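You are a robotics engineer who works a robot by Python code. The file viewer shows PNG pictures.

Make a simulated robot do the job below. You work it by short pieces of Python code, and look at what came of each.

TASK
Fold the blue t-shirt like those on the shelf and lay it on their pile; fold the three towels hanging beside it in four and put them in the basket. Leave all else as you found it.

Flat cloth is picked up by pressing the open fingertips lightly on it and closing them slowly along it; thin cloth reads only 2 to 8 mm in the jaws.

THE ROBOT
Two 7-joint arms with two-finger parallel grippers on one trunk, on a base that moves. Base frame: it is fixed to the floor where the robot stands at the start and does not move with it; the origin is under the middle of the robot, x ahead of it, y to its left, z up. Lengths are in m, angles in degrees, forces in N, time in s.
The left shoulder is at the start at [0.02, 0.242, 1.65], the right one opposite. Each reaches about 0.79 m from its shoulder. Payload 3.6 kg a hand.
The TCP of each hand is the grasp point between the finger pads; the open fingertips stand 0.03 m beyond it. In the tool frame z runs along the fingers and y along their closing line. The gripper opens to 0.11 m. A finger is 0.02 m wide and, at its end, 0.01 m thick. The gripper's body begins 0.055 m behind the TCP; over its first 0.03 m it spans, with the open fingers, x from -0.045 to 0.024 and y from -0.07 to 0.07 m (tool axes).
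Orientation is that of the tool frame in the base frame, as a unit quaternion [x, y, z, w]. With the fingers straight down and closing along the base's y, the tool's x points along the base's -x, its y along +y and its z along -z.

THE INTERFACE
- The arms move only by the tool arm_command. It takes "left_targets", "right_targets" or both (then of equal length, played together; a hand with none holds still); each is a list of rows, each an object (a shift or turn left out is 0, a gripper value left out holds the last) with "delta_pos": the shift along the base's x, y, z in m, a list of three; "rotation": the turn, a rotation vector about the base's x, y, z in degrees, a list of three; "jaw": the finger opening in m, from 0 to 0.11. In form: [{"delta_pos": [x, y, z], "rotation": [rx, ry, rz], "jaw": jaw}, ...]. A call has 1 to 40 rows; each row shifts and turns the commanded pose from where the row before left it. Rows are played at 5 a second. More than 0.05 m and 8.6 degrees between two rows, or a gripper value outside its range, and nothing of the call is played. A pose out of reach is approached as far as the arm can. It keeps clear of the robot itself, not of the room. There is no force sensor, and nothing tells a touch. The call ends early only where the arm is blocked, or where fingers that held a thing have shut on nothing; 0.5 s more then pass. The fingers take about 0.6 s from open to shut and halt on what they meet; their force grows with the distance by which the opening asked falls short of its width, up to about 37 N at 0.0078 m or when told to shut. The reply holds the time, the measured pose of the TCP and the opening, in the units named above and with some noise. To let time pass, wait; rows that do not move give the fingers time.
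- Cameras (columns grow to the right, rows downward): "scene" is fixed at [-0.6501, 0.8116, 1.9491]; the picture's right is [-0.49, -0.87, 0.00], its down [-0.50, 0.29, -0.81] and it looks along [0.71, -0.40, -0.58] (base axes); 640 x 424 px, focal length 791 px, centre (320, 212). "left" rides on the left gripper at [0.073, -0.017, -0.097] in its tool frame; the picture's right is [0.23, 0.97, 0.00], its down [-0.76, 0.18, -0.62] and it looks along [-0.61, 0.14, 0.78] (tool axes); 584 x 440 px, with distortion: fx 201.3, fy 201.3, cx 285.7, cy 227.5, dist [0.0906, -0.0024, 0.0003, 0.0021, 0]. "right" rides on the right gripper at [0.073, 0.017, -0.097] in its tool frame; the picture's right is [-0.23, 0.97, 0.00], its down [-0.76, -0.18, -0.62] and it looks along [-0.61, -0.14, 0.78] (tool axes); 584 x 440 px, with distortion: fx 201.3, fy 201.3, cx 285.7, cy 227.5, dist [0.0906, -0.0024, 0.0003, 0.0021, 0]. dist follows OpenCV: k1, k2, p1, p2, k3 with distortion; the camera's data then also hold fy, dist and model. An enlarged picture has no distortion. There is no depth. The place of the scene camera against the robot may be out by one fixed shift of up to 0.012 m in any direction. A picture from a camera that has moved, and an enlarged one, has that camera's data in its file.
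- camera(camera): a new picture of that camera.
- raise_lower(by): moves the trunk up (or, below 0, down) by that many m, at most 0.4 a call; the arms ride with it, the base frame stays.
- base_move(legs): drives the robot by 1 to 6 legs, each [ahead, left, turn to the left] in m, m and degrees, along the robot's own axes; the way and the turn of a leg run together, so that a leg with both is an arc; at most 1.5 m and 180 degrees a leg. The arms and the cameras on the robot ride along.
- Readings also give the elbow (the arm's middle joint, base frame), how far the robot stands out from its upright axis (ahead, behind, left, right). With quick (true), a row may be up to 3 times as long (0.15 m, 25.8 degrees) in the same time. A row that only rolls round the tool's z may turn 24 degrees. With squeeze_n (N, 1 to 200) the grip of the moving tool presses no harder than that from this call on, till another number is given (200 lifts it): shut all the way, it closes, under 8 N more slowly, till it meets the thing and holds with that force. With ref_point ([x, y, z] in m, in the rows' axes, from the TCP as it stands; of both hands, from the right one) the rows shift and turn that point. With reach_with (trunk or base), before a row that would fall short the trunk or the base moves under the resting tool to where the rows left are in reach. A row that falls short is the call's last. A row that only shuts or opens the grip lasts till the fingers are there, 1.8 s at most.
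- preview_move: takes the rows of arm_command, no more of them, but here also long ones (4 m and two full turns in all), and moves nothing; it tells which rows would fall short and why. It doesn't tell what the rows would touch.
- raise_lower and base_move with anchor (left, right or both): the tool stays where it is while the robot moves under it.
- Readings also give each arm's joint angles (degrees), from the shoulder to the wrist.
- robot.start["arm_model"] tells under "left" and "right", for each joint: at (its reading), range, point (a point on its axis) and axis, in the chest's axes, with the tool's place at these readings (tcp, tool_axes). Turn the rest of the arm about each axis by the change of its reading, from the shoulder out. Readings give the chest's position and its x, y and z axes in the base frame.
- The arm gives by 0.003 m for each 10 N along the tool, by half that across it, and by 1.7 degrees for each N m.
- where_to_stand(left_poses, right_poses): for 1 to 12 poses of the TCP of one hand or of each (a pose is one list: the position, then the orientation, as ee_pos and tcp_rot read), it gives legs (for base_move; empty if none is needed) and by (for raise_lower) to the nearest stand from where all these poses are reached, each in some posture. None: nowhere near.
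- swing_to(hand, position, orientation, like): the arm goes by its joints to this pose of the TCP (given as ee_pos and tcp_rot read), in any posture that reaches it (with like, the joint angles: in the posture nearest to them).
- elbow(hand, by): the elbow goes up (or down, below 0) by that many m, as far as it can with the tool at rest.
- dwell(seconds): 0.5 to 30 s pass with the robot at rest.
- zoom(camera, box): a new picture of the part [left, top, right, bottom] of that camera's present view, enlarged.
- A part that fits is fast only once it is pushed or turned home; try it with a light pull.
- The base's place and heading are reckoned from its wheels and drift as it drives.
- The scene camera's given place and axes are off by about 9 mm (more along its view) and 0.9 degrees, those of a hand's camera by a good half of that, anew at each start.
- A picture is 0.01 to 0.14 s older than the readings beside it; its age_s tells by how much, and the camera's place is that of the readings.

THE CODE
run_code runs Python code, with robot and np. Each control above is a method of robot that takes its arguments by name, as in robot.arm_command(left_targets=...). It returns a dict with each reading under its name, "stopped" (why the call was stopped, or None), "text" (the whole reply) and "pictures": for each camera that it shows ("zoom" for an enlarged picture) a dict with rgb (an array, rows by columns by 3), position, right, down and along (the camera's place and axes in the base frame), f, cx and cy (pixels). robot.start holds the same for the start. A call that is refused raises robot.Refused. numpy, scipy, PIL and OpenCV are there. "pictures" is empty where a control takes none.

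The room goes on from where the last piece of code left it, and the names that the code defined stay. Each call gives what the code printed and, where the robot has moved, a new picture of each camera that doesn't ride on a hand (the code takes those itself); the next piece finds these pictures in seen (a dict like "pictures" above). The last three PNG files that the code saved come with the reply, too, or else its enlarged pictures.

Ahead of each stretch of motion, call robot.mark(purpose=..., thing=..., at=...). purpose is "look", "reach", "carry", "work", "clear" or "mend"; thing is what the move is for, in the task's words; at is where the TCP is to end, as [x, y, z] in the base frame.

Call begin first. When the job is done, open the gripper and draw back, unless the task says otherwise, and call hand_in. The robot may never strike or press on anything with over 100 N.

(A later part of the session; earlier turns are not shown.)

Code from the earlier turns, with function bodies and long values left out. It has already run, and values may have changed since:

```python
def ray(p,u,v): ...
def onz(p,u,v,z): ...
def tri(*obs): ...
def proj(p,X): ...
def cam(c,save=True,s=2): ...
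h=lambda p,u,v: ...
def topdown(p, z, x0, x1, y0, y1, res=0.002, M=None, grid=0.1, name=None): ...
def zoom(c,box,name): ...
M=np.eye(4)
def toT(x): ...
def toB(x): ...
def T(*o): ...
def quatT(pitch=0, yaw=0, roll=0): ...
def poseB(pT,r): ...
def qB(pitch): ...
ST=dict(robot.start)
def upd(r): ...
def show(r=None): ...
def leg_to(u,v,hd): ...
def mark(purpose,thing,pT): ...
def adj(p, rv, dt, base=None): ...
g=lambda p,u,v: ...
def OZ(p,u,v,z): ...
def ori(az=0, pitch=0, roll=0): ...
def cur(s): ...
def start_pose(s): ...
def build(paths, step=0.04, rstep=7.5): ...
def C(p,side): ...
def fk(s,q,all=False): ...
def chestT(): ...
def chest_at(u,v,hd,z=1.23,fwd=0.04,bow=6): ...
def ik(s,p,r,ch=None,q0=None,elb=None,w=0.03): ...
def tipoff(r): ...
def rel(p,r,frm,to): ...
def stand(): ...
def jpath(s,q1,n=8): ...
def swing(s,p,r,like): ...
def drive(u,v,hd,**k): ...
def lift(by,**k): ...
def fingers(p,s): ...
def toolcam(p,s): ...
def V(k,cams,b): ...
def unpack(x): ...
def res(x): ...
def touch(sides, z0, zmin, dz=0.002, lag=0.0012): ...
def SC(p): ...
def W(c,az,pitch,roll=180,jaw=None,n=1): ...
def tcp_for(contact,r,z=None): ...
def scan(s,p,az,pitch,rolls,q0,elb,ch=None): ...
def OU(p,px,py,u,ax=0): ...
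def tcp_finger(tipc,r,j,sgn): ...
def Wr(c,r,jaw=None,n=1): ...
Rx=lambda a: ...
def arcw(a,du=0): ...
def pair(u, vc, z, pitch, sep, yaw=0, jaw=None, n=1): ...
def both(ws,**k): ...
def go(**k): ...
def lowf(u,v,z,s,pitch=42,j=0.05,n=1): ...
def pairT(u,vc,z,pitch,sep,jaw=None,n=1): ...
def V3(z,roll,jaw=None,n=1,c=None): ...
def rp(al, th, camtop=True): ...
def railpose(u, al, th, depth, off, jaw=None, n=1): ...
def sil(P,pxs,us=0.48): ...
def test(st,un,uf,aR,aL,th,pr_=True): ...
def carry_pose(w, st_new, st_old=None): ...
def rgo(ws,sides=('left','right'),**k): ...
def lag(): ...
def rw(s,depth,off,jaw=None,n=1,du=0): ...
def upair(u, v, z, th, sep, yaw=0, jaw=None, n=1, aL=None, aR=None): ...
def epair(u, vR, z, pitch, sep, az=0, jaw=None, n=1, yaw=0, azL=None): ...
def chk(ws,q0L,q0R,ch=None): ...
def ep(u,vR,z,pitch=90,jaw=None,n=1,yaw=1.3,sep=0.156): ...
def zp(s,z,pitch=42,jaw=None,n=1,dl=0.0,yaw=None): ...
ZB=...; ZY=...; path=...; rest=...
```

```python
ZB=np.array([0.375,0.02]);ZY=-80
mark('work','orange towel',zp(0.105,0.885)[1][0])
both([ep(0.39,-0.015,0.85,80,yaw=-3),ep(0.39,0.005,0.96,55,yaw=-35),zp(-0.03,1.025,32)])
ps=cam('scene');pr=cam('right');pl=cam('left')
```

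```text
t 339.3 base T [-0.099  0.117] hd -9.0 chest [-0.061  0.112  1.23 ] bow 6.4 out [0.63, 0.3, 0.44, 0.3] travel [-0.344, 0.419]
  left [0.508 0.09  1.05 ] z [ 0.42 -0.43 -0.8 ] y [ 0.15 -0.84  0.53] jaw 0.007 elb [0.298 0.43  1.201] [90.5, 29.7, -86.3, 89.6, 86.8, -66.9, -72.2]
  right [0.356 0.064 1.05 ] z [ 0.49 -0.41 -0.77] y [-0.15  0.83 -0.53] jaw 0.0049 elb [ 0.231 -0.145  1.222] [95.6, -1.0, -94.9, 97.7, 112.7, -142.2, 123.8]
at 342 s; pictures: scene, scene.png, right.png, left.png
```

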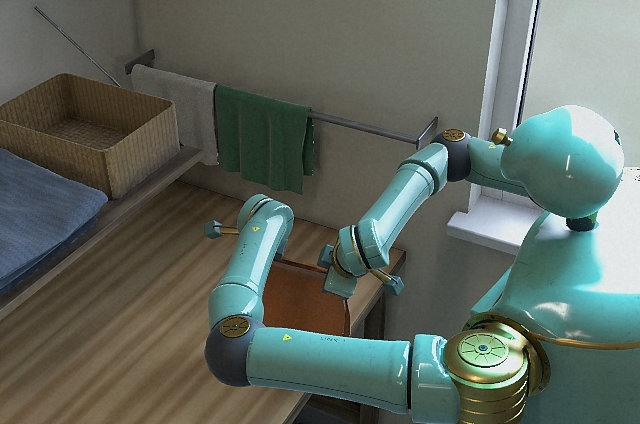

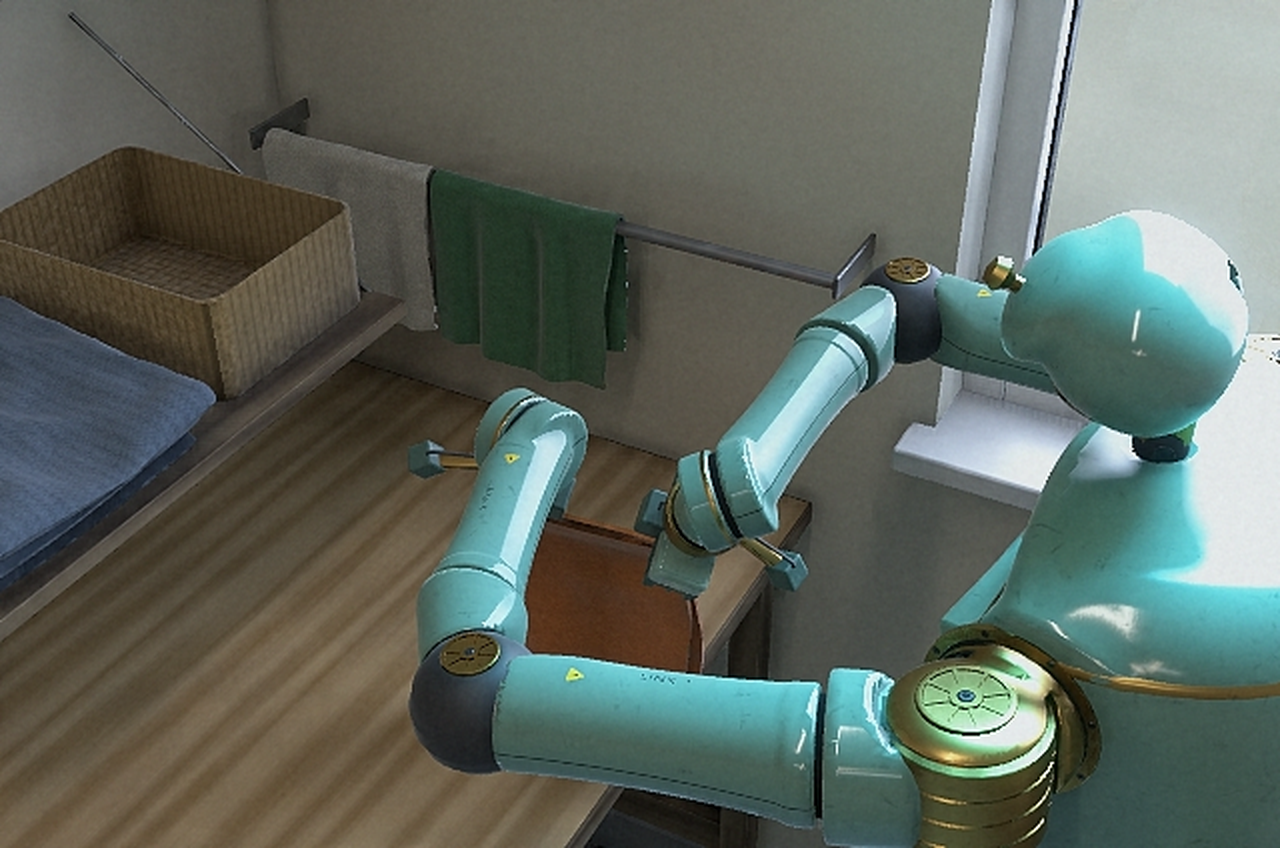

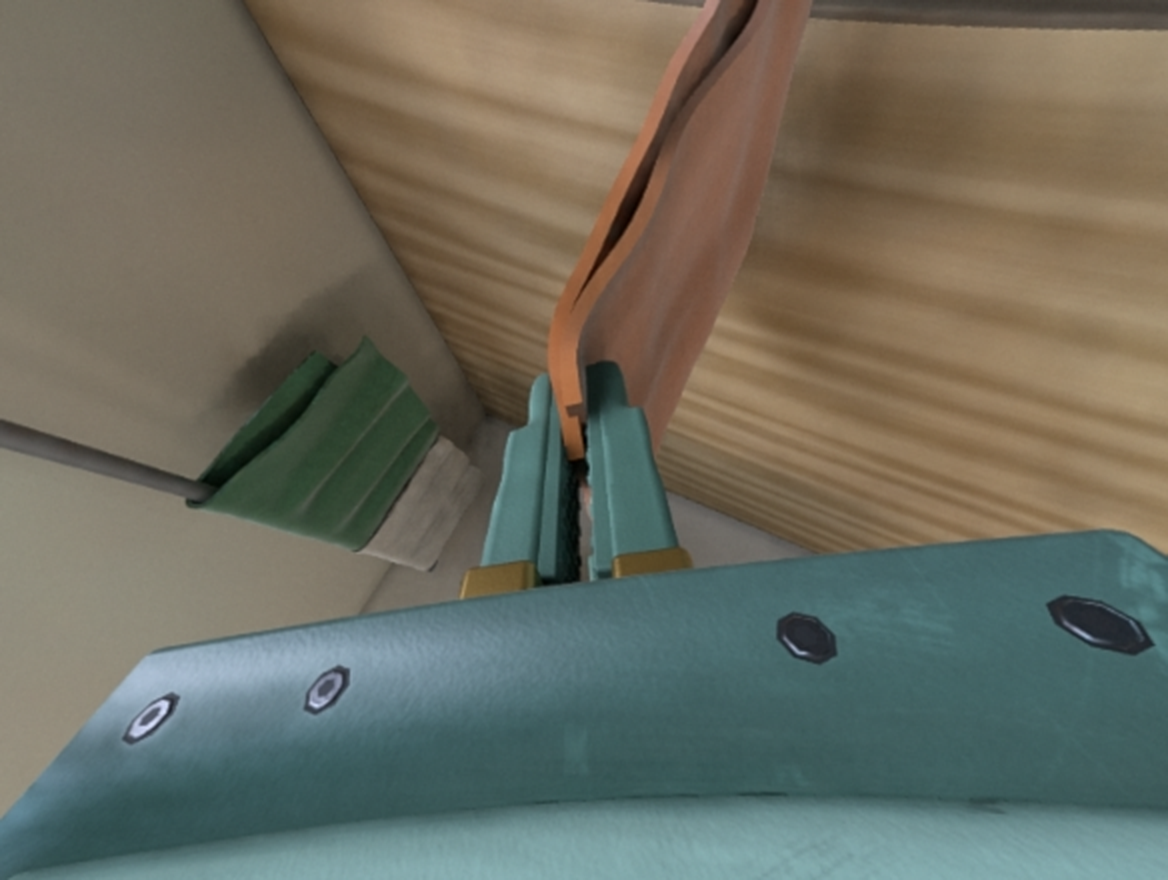

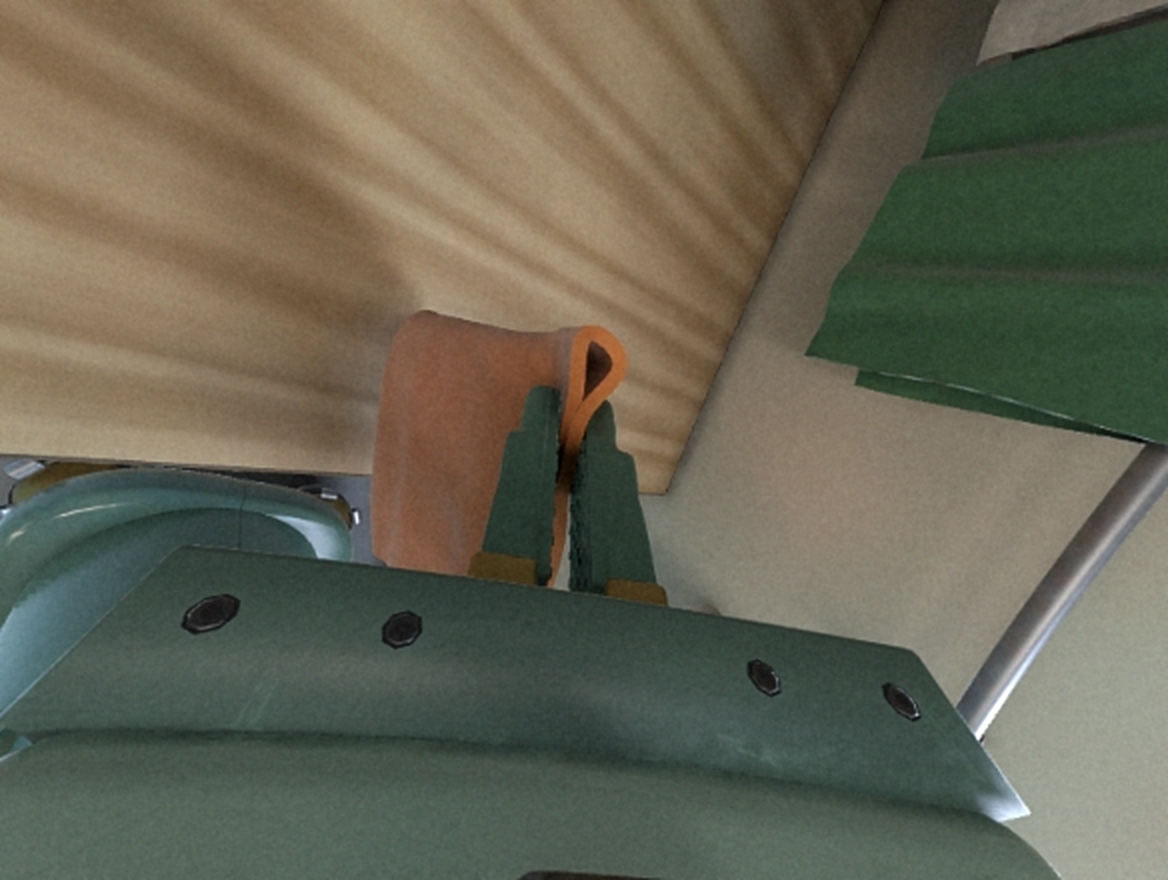

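```python
L6=C(pl,'l');print([OZ(*h(L6,*px),z) for px in [(425,311),(378,558)] for z in (0.79,0.81)])
both([zp(-0.024,1.0,32,n=2),zp(0.02,0.96,33,n=3),zp(0.07,0.915,38,n=3),zp(0.10,0.888,42,n=2)])
ps=cam('scene');pr=cam('right');pl=cam('left')
```

```text
[array([0.535, 0.055, 0.79 ]), array([0.535, 0.061, 0.81 ]), array([0.308, 0.032, 0.79 ]), array([0.321, 0.04 , 0.81 ])]
t 344.0 base T [-0.099  0.117] hd -9.0 chest [-0.061  0.113  1.23 ] bow 6.4 out [0.67, 0.3, 0.31, 0.35] travel [-0.344, 0.419]
  left [ 0.532 -0.033  0.91 ] z [ 0.45 -0.56 -0.7 ] y [ 0.13 -0.73  0.67] jaw 0.007 elb [0.282 0.302 1.11 ] [73.8, 5.6, -86.2, 55.5, 68.6, -39.3, -84.5]
  right [ 0.379 -0.061  0.91 ] z [ 0.5  -0.53 -0.68] y [-0.13  0.73 -0.67] jaw 0.0049 elb [ 0.203 -0.223  1.133] [79.9, 13.7, -105.7, 96.7, 78.9, -127.7, 107.1]
at 345 s; pictures: scene, scene.png, right.png, left.png
```

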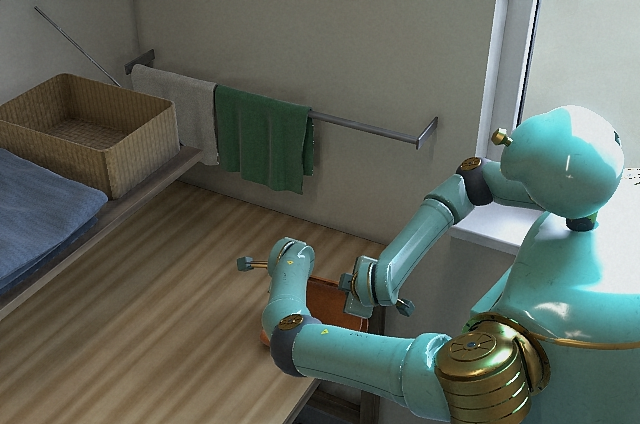

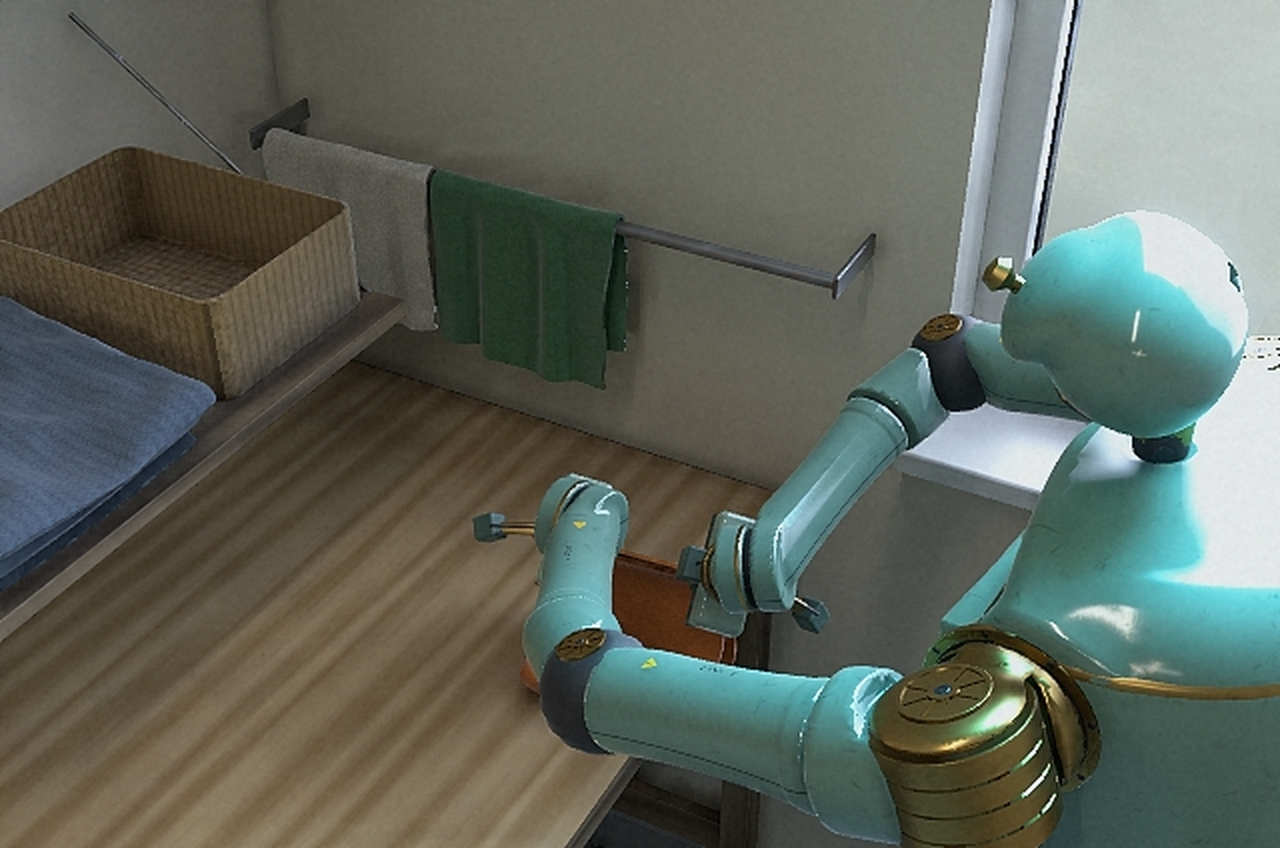

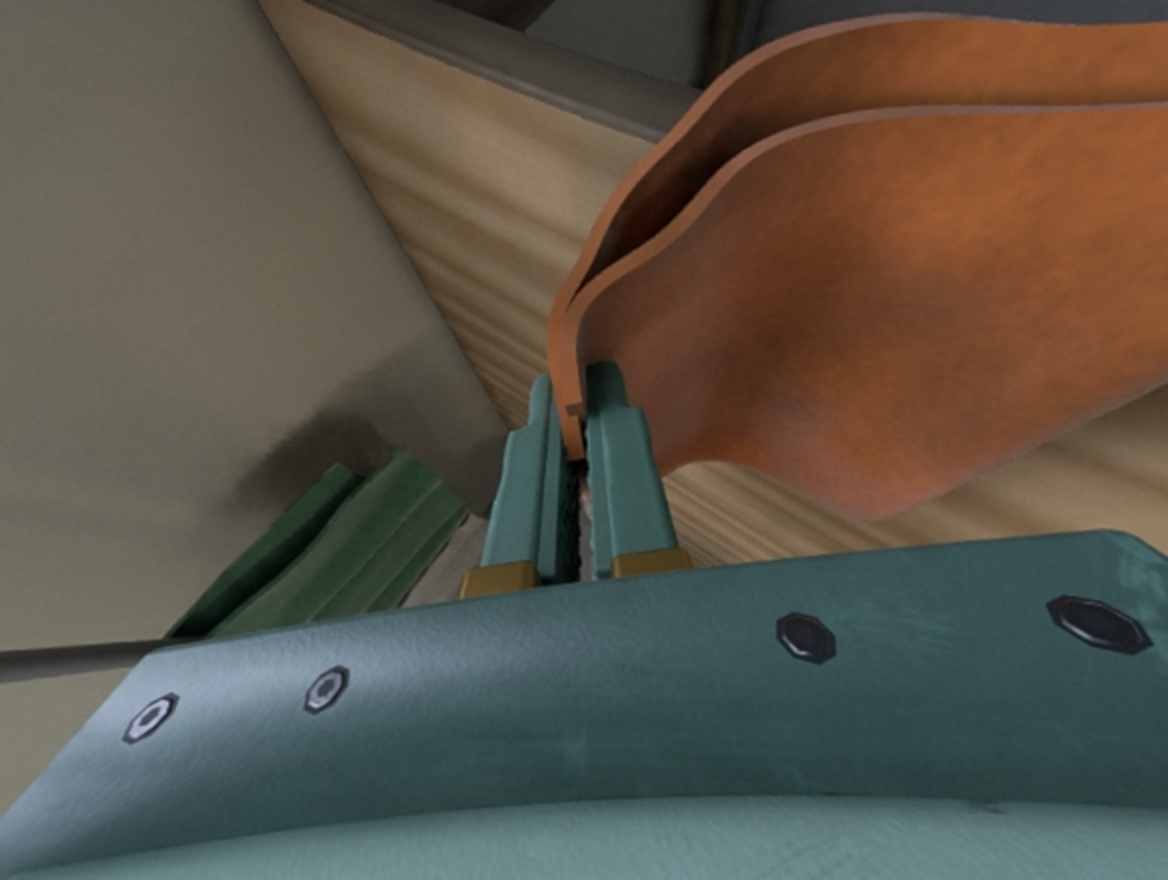

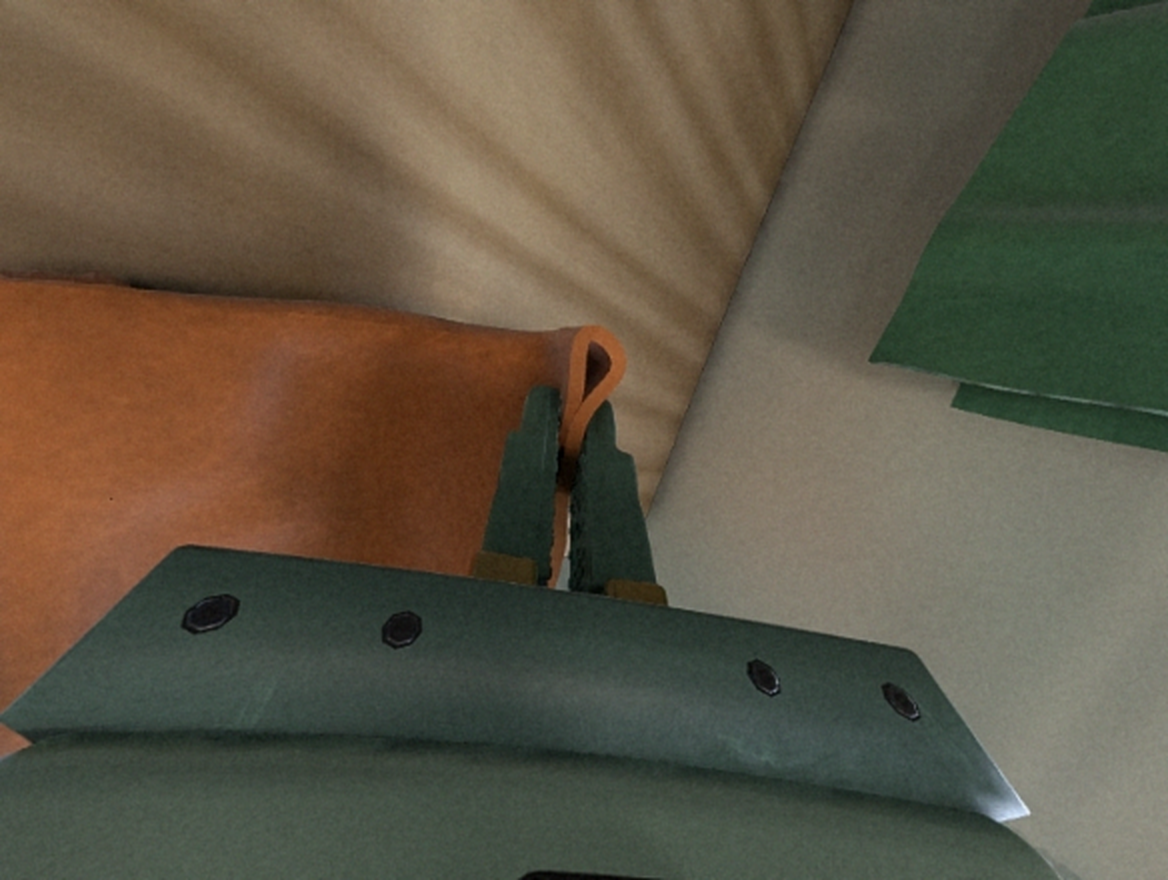

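```python
R7=C(pr,'r');L7=C(pl,'l');S=SC(ps)
print(toT(R7['position']).round(3),toT(L7['position']).round(3))
for px in [(875,520),(1020,455),(1166,386)]: print('free edge',[OZ(*h(R7,*px),z) for z in (0.785,0.79,0.80)])
print('far corner',T(h(R7,875,520),h(S,521,681)),OZ(*h(S,521,681),0.79))
for px in [(900,12),(1166,22),(900,108),(1166,102)]: print('hem',[OZ(*h(R7,*px),z) for z in (0.76,0.775,0.79)])
for px in [(5,277),(200,292),(400,315)]: print('C edge',[OZ(*h(L7,*px),z) for z in (0.79,0.80)])
z=zoom('scene',[245,260,395,380],'z1.png')
```

```text
[ 0.279 -0.037  0.942] [0.555 0.059 0.983]
free edge [array([0.569, 0.076, 0.785]), array([0.559, 0.073, 0.79 ]), array([0.541, 0.066, 0.8  ])]
free edge [array([0.462, 0.067, 0.785]), array([0.456, 0.064, 0.79 ]), array([0.445, 0.057, 0.8  ])]
free edge [array([0.413, 0.061, 0.785]), array([0.408, 0.058, 0.79 ]), array([0.4  , 0.052, 0.8  ])]
far corner (array([0.525, 0.06 , 0.808]), [0.0004, 0.0004]) [0.535 0.045 0.79 ]
hem [array([ 0.358, -0.061,  0.76 ]), array([ 0.352, -0.059,  0.775]), array([ 0.345, -0.057,  0.79 ])]
hem [array([ 0.354, -0.008,  0.76 ]), array([ 0.347, -0.01 ,  0.775]), array([ 0.341, -0.013,  0.79 ])]
hem [array([ 0.377, -0.047,  0.76 ]), array([ 0.369, -0.046,  0.775]), array([ 0.361, -0.045,  0.79 ])]
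hem [array([0.366, 0.005, 0.76 ]), array([0.358, 0.002, 0.775]), array([ 0.351, -0.002,  0.79 ])]
C edge [array([0.528, 0.063, 0.79 ]), array([0.53 , 0.062, 0.8  ])]
C edge [array([0.54, 0.03, 0.79]), array([0.541, 0.031, 0.8  ])]
C edge [array([ 0.557, -0.032,  0.79 ]), array([ 0.557, -0.028,  0.8  ])]
at 345 s; pictures: z1.png
```

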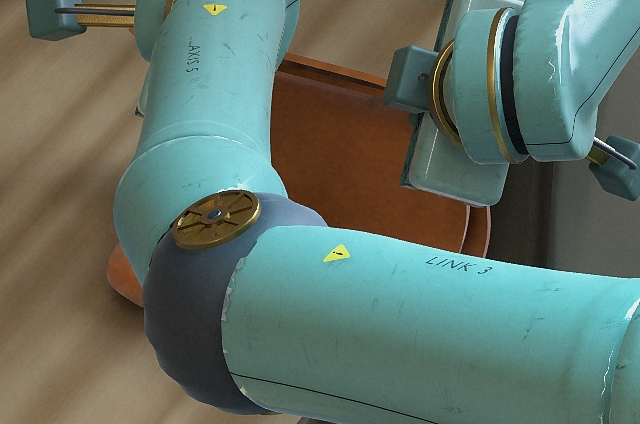

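```python
w=ep(0.422,-0.078,0.897,46,yaw=-83,n=4)
mark('work','orange towel',w[1][0])
both([w])
ps=cam('scene',False);pr=cam('right');pl=cam('left');z=zoom('scene',[225,250,385,380],'z1.png')
```

```text
t 346.1 base T [-0.099  0.117] hd -9.0 chest [-0.061  0.113  1.23 ] bow 6.4 out [0.7, 0.3, 0.3, 0.32] travel [-0.344, 0.419]
  left [ 0.563 -0.04   0.917] z [ 0.42 -0.63 -0.65] y [ 0.08 -0.69  0.72] jaw 0.007 elb [0.276 0.271 1.11 ] [73.3, -0.4, -79.2, 38.5, 88.6, -35.0, -115.3]
  right [ 0.409 -0.058  0.917] z [ 0.49 -0.6  -0.64] y [-0.08  0.69 -0.72] jaw 0.0049 elb [ 0.21  -0.197  1.134] [80.3, 8.8, -105.0, 86.6, 79.7, -128.7, 104.2]
at 346 s; pictures: scene, right.png, left.png, z1.png
```

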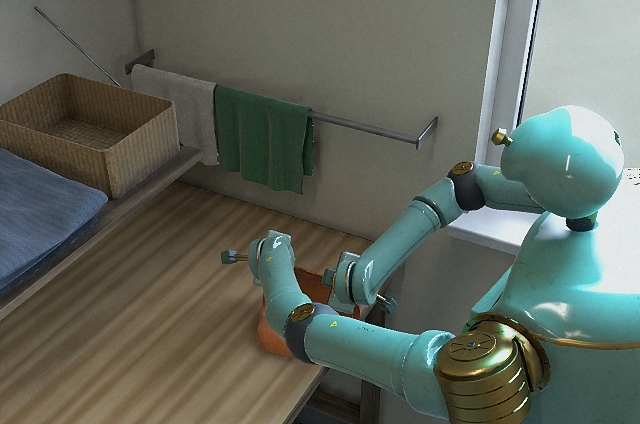

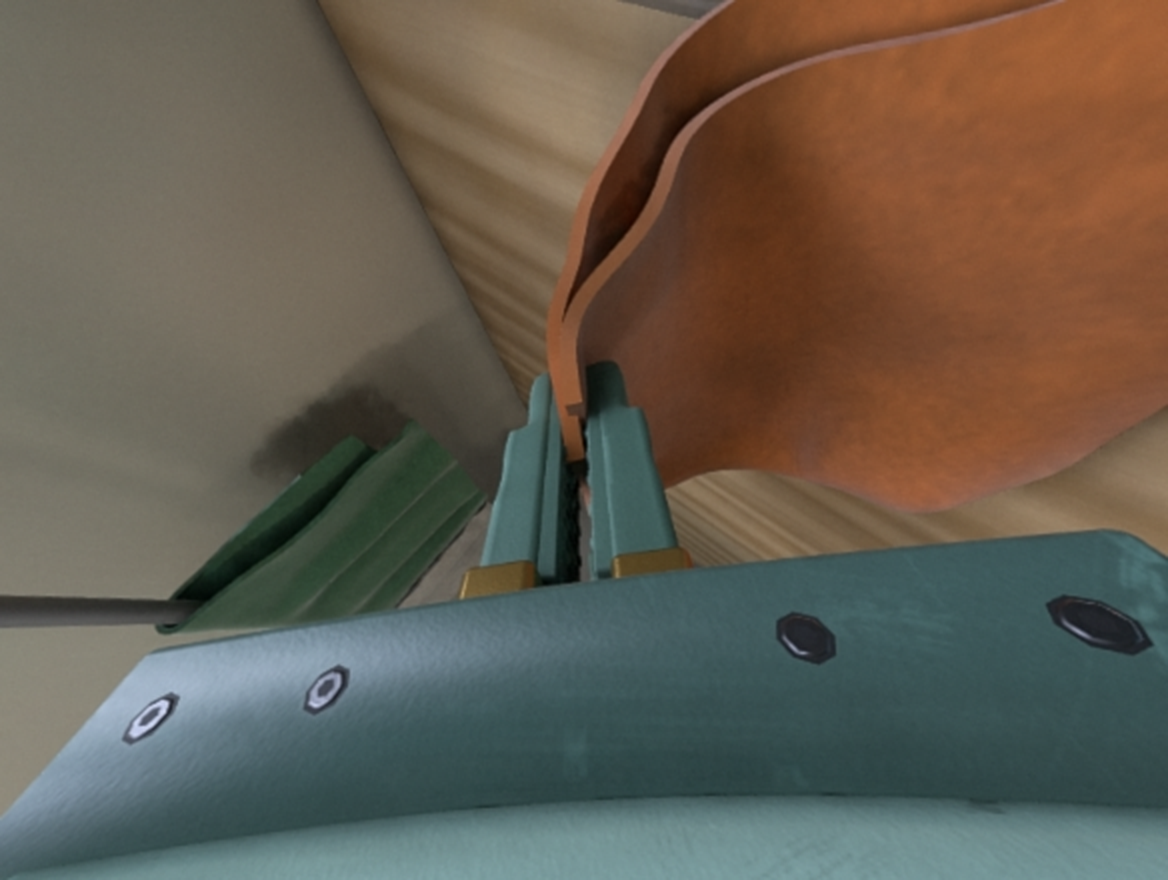

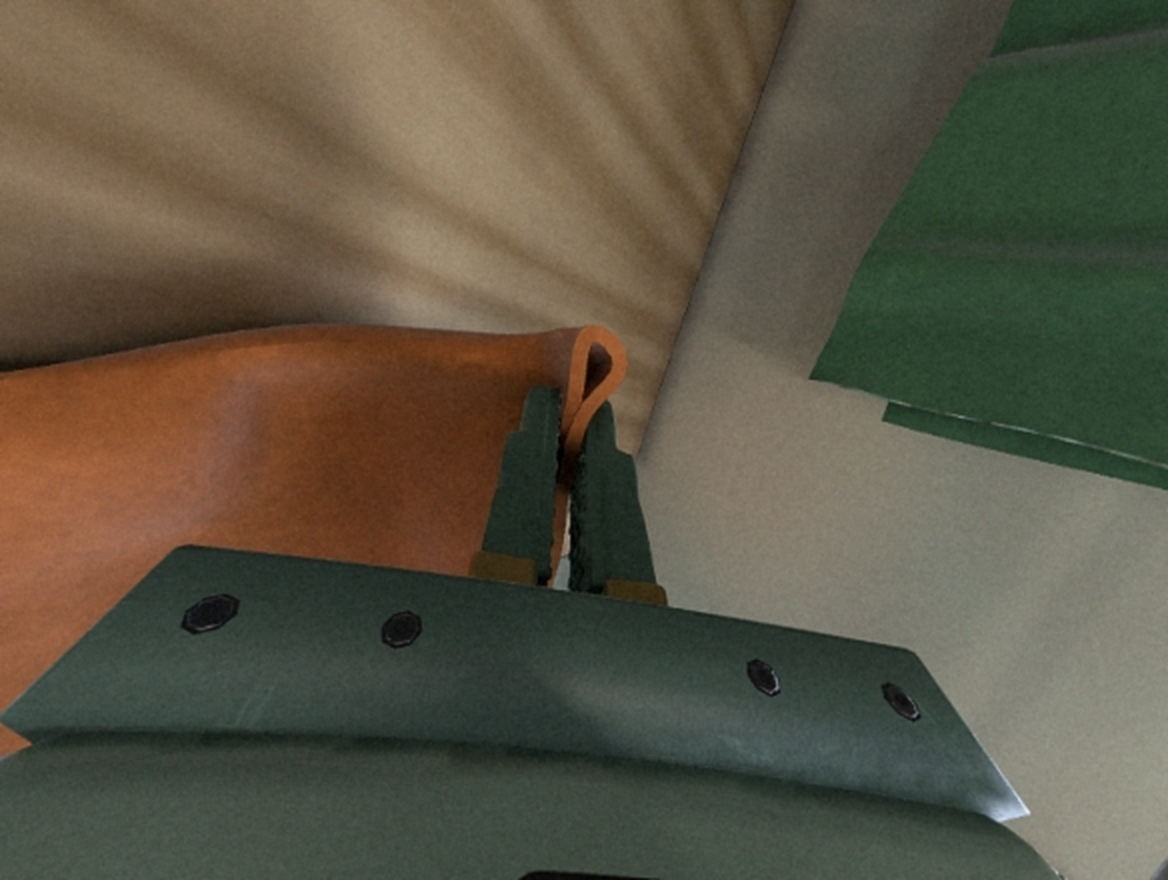

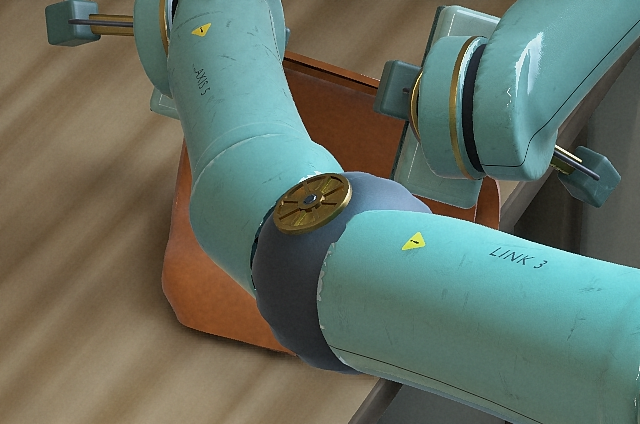

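```python
R8=C(pr,'r');L8=C(pl,'l');Z8=SC(z)
for px in [(930,510),(1050,475),(1166,405)]: print('free edge',[OZ(*h(R8,*px),zz) for zz in (0.785,0.79,0.80,0.81)])
print('scene',[OZ(Z8,*px,0.786) for px in [(185,325),(240,340),(290,352)]],OZ(Z8,163,290,0.81))
print('tri',T(h(R8,935,510),(Z8,163,288)),T(h(R8,1060,470),(Z8,183,324)))
for px in [(5,372),(200,335),(400,326)]: print('C edge',[OZ(*h(L8,*px),zz) for zz in (0.79,0.80)])
for px in [(850,52),(1060,2)]: print('inner hem',[OZ(*h(R8,*px),zz) for zz in (0.775,0.79)])
za=zoom('right',[400,150,584,290],'z2.png')
```

```text
free edge [array([0.569, 0.068, 0.785]), array([0.561, 0.065, 0.79 ]), array([0.545, 0.059, 0.8  ]), array([0.529, 0.053, 0.81 ])]
free edge [array([0.505, 0.07 , 0.785]), array([0.499, 0.067, 0.79 ]), array([0.487, 0.061, 0.8  ]), array([0.474, 0.055, 0.81 ])]
free edge [array([0.457, 0.06 , 0.785]), array([0.452, 0.057, 0.79 ]), array([0.443, 0.052, 0.8  ]), array([0.434, 0.046, 0.81 ])]
scene [array([0.517, 0.061, 0.786]), array([0.48 , 0.056, 0.786]), array([0.448, 0.05 , 0.786])] [0.532 0.062 0.81 ]
tri (array([0.535, 0.057, 0.805]), [0.0006, 0.0006]) (array([0.51 , 0.069, 0.787]), [0.0082, 0.0082])
C edge [array([0.54 , 0.048, 0.79 ]), array([0.543, 0.048, 0.8  ])]
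C edge [array([0.561, 0.013, 0.79 ]), array([0.563, 0.015, 0.8  ])]
C edge [array([ 0.584, -0.054,  0.79 ]), array([ 0.584, -0.049,  0.8  ])]
inner hem [array([ 0.396, -0.073,  0.775]), array([ 0.389, -0.069,  0.79 ])]
inner hem [array([ 0.383, -0.034,  0.775]), array([ 0.376, -0.034,  0.79 ])]
at 346 s; pictures: z2.png
```

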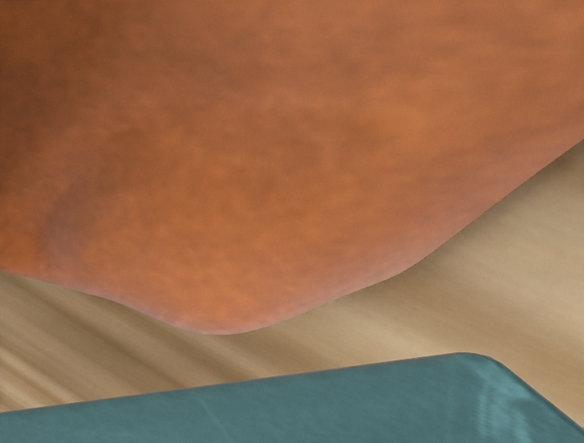

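```python
ws=[ep(0.385,-0.03,0.868,46,yaw=-82.5,n=3),ep(0.367,0.0,0.835,46,yaw=-82,n=3),ep(0.363,0.012,0.808,46,yaw=-82,n=3)]
mark('work','orange towel',ws[-1][1][0])
both(ws);lag()
ps=cam('scene',False);pr=cam('right');pl=cam('left');z=zoom('scene',[225,270,385,400],'z1.png')
```

```text
t 348.7 base T [-0.099  0.117] hd -9.0 chest [-0.062  0.112  1.231] bow 6.4 out [0.63, 0.3, 0.39, 0.3] travel [-0.344, 0.419]
  left [0.503 0.053 0.828] z [ 0.43 -0.62 -0.65] y [ 0.1  -0.69  0.72] jaw 0.007 elb [0.261 0.384 1.065] [63.5, 19.8, -87.7, 65.4, 62.9, -24.0, -92.8]
  right [0.349 0.031 0.829] z [ 0.5  -0.6  -0.63] y [-0.09  0.68 -0.72] jaw 0.0049 elb [ 0.189 -0.108  1.073] [67.8, -6.8, -111.5, 73.3, 76.0, -129.6, 113.6]
{'left': ([-0.0011, 0.0008, 0.0004], 0.007), 'right': ([0.0012, 0.0013, 0.0016], 0.0049)}
at 349 s; pictures: scene, right.png, left.png, z1.png
```

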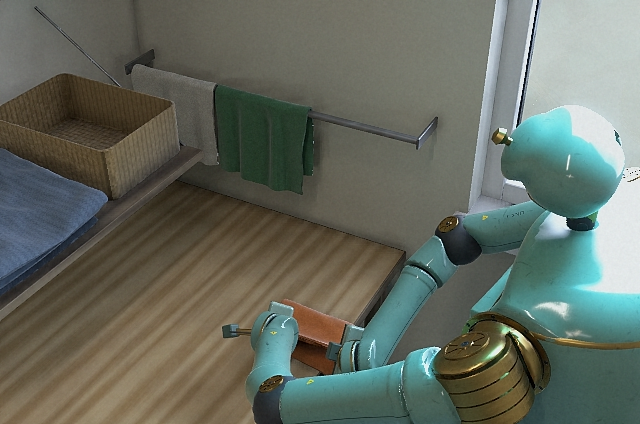

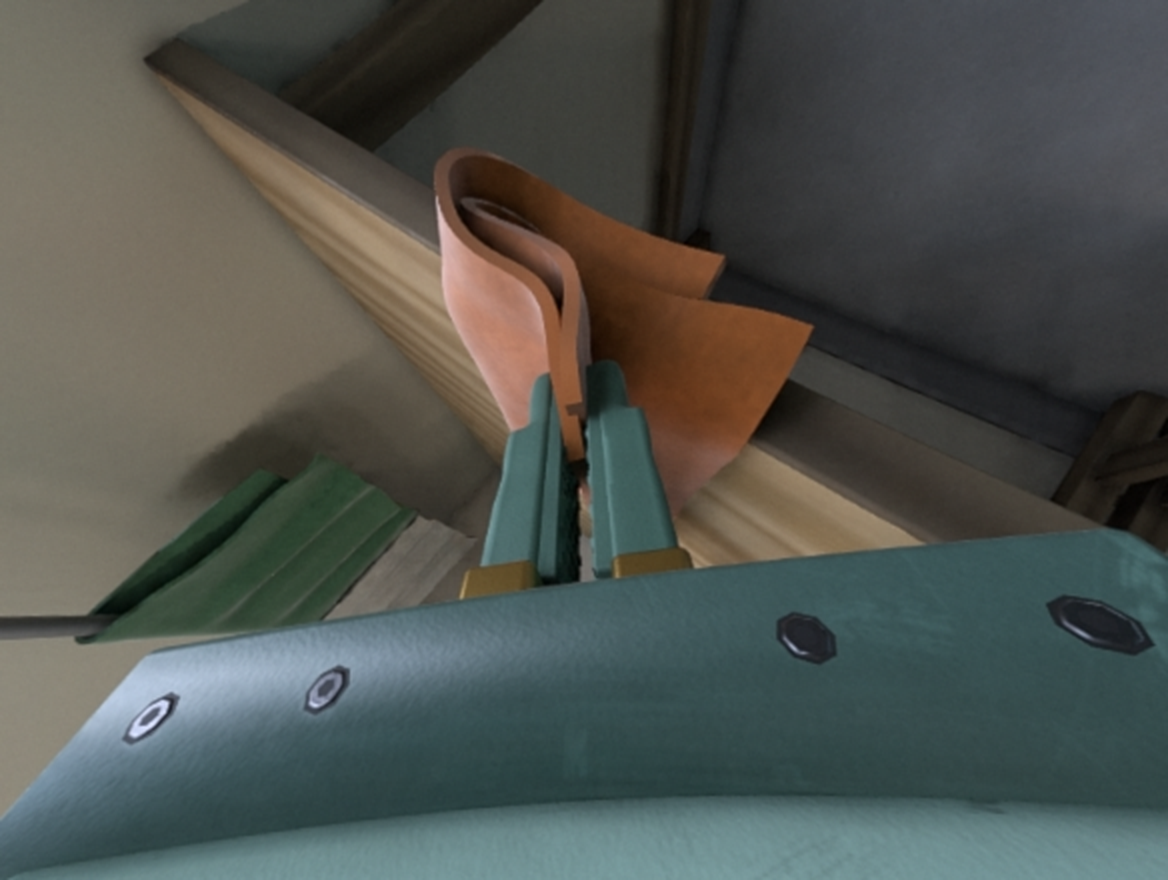

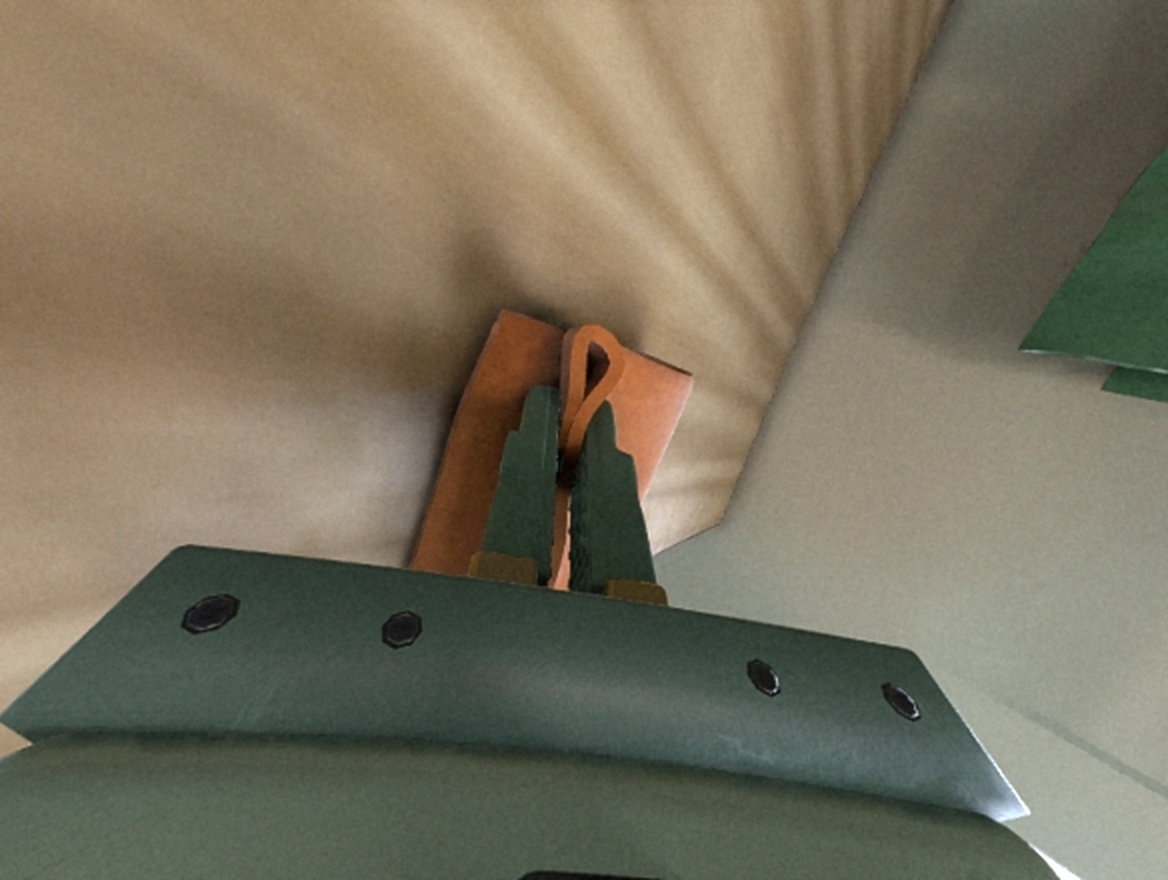

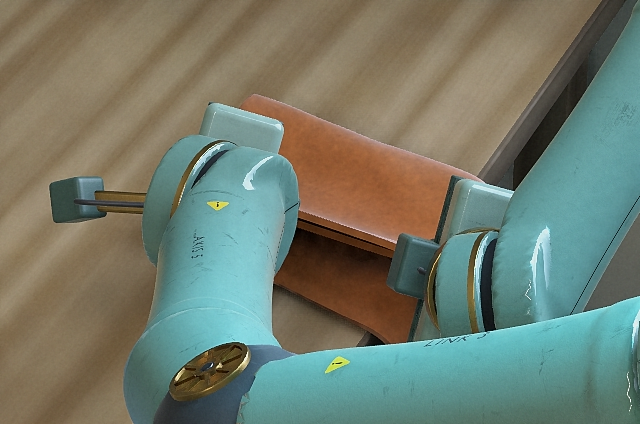

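```python
R9=C(pr,'r');L9=C(pl,'l');Z9=SC(z)
print(toT(R9['position']).round(3),toT(L9['position']).round(3))
print('far B corner',[OZ(*h(L9,503,311),zz) for zz in (0.79,0.80)],'edge',OZ(*h(L9,460,410),0.787),OZ(*h(L9,413,568),0.787),'far A',[OZ(*h(L9,692,376),zz) for zz in (0.79,0.80)])
print('scene B',[OZ(Z9,*px,0.786) for px in [(277,282),(325,302),(370,330)]],'A',OZ(Z9,255,95,0.80),OZ(Z9,470,175,0.80))
print('right: B at table edge',OZ(*h(R9,752,440),0.783),OZ(*h(R9,680,512),0.785))
for px in [(813,326),(725,257),(460,150)]: print(px,[OU(*h(R9,*px),u) for u in (0.335,0.35,0.365)])
print('held far loop',[OZ(*h(L9,597,328),zz) for zz in (0.82,0.83)],'held near corners',[OZ(*h(R9,577,460),zz) for zz in (0.83,)],[OZ(*h(R9,577,408),zz) for zz in (0.822,)])
```

```text
[0.251 0.062 0.857] [0.531 0.149 0.896]
far B corner [array([0.542, 0.058, 0.79 ]), array([0.541, 0.067, 0.8  ])] edge [0.507 0.062 0.787] [0.448 0.064 0.787] far A [array([ 0.551, -0.104,  0.79 ]), array([ 0.549, -0.08 ,  0.8  ])]
scene B [array([0.457, 0.051, 0.786]), array([0.422, 0.051, 0.786]), array([0.387, 0.059, 0.786])] A [ 0.549 -0.08   0.8  ] [ 0.388 -0.079  0.8  ]
right: B at table edge [0.384 0.062 0.783] [0.5   0.055 0.785]
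(813, 326) [array([0.335 , 0.057 , 0.7779]), array([0.35  , 0.0562, 0.7638]), array([0.365 , 0.0553, 0.7497])]
(725, 257) [array([0.335 , 0.0294, 0.7707]), array([0.35  , 0.0236, 0.7553]), array([0.365 , 0.0179, 0.7399])]
(460, 150) [array([ 0.335 , -0.061 ,  0.7798]), array([ 0.35  , -0.0828,  0.766 ]), array([ 0.365 , -0.1046,  0.7522])]
held far loop [array([0.545, 0.048, 0.82 ]), array([0.543, 0.061, 0.83 ])] held near corners [array([0.364, 0.026, 0.83 ])] [array([0.349, 0.021, 0.822])]
at 349 s; pictures: none, as the robot has not moved
```

```python
mark('clear','orange towel',ep(0.356,0.06,0.835,44,yaw=-82)[1][0])
both([ep(0.363,0.012,0.814,46,0.03,3,yaw=-82),ep(0.358,0.045,0.822,45,None,3,yaw=-82),ep(0.352,0.062,0.845,42,None,2,yaw=-82)],quiet=True)
gr=Wr([0.315,-0.018,0.772],ori(5,90,90),0.07)
mark('reach','orange towel',gr[0])
go(right=[Wr([0.315,0.03,0.835],ori(-35,58,100),0.05),gr],left=[Wr([0.47,0.18,0.92],ori(-45,52,-100),0.045),Wr([0.40,0.30,1.0],ori(-25,58,-110),0.045)],rstep=8.3)
ps=cam('scene',False);pr=cam('right');z=zoom('scene',[235,280,385,390],'z1.png')
```

```text
t 353.8 base T [-0.099  0.117] hd -9.0 chest [-0.062  0.112  1.231] bow 6.4 out [0.48, 0.3, 0.61, 0.34] travel [-0.344, 0.419]
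  left [0.377 0.311 1.017] z [ 0.77 -0.36 -0.53] y [ 0.31 -0.52  0.8 ] jaw 0.0458 elb [0.106 0.635 1.17 ] [43.6, 78.9, -61.5, 140.1, 27.3, -55.8, -25.3]
  right [ 0.285 -0.019  0.773] z [1.   0.09 0.  ] y [ 0.  0. -1.] jaw 0.0699 elb [ 0.138 -0.19   1.014] [57.3, 7.7, -145.5, 79.8, 3.7, -124.8, 96.9]
at 354 s; pictures: scene, right.png, z1.png
```

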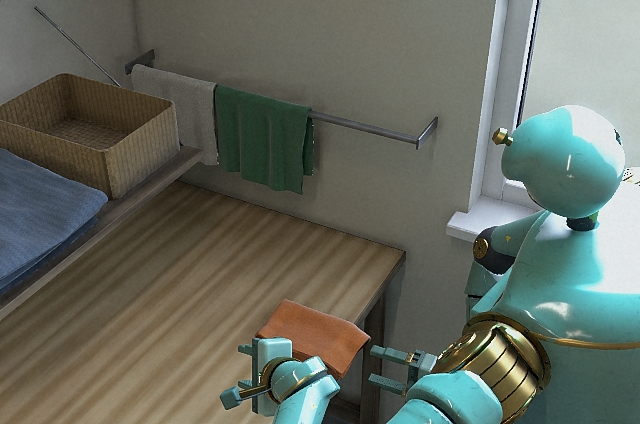

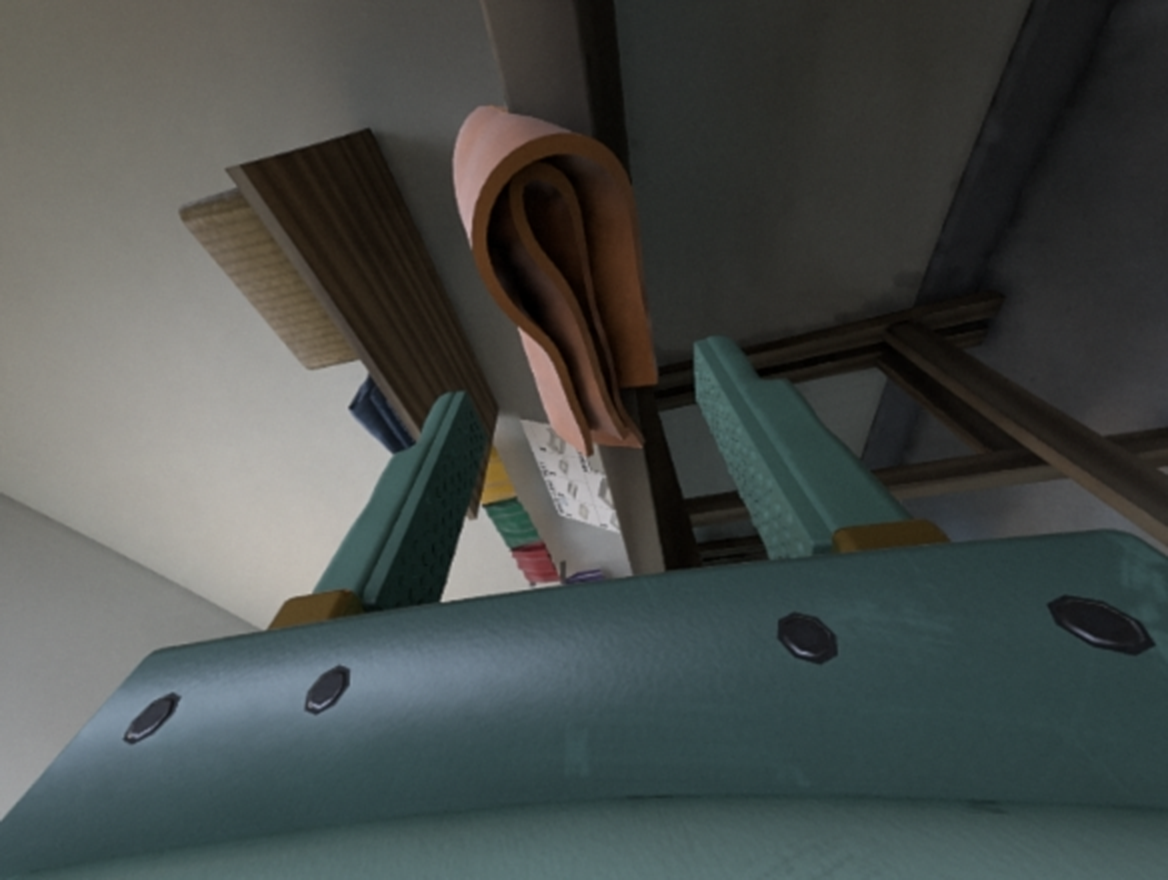

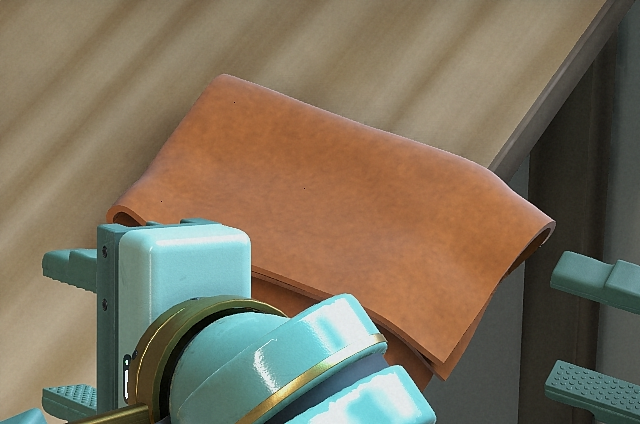

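```python
Ra=C(pr,'r');Za=SC(z)
print('top corner',T(h(Ra,588,453),(Za,444,363)))
print('2nd corner',T(h(Ra,627,437),(Za,443,380)))
print('A apex',T(h(Ra,560,142),(Za,554,226)))
for px in [(642,447),(656,386),(640,250)]: print(px,[OU(*h(Ra,*px),u) for u in (0.34,0.35,0.36)])
print('face',OZ(*h(Ra,575,10),0.755),OZ(*h(Ra,588,120),0.755),OU(*h(Ra,482,10),0.392))
im=topdown(Za,0.795,0.3,0.62,-0.15,0.12,res=0.0005,M=M,grid=0.05,name='z2.png')
```

```text
top corner (array([0.347, 0.04 , 0.781]), [0.0005, 0.0005])
2nd corner (array([0.349, 0.036, 0.762]), [0.0003, 0.0003])
A apex (array([ 0.342, -0.08 ,  0.77 ]), [0.0051, 0.0051])
(642, 447) [array([0.34  , 0.0353, 0.756 ]), array([0.35  , 0.0448, 0.7555]), array([0.36  , 0.0543, 0.755 ])]
(656, 386) [array([0.34  , 0.0038, 0.7473]), array([0.35  , 0.011 , 0.7462]), array([0.36  , 0.0182, 0.7451])]
(640, 250) [array([ 0.34  , -0.0468,  0.7487]), array([ 0.35  , -0.0434,  0.7477]), array([ 0.36  , -0.04  ,  0.7466])]
face [ 0.449 -0.099  0.755] [ 0.472 -0.066  0.755] [ 0.392  -0.1032  0.7838]
at 354 s; pictures: z2.png
```

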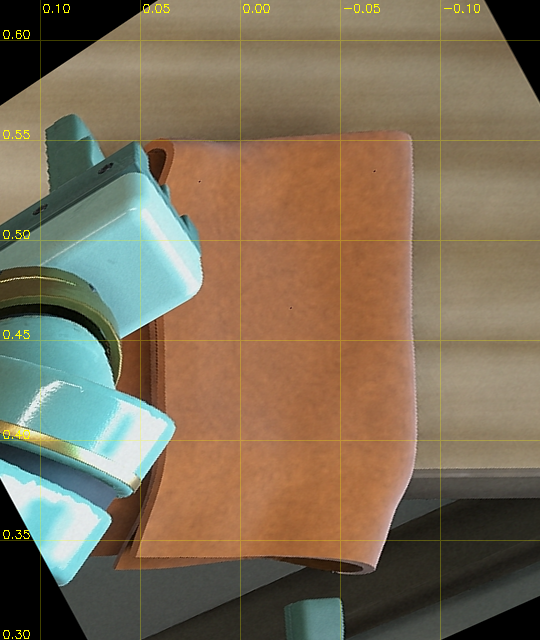

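```python
G=ori(1,90,90)
mark('reach','orange towel',Wr([0.385,-0.016,0.79],G)[0])
go(right=[Wr([0.335,-0.017,0.771],G,0.08,1),Wr([0.385,-0.016,0.771],G,0.08,3),Wr([0.385,-0.016,0.788],G,0.03,4),Wr([0.385,-0.016,0.79],G,0.0,2)],quiet=True);lag()
pr=cam('right')
if ST['right_grip_width']>0.007:
    w=Wr([0.43,-0.08,1.43],ori(-9,80,90))
    mark('carry','orange towel',w[0])
    go(right=[Wr([0.40,-0.02,0.86],ori(0,84,90),None,3),Wr([0.46,-0.04,1.0],ori(-3,78,90)),Wr([0.46,-0.07,1.25],ori(-7,78,90)),w],step=0.045)
ps=cam('scene')
```

```text
{'left': ([-0.0005, -0.0004, 0.0009], 0.0458), 'right': ([-0.0001, 0.0009, 0.0017], 0.0156)}
t 360.6 base T [-0.099  0.117] hd -9.0 chest [-0.062  0.112  1.23 ] bow 6.4 out [0.56, 0.3, 0.61, 0.45] travel [-0.344, 0.419]
  left [0.376 0.31  1.017] z [ 0.77 -0.36 -0.53] y [ 0.31 -0.52  0.8 ] jaw 0.0458 elb [0.106 0.635 1.169] [43.6, 78.9, -61.5, 140.1, 27.4, -55.9, -25.3]
  right [ 0.4   -0.075  1.437] z [ 0.97 -0.15 -0.18] y [-0.17  0.03 -0.98] jaw 0.0109 elb [ 0.12  -0.307  1.39 ] [130.9, 32.5, -82.1, 110.2, 81.5, -104.6, 19.1]
at 361 s; pictures: scene, right.png, scene.png
```

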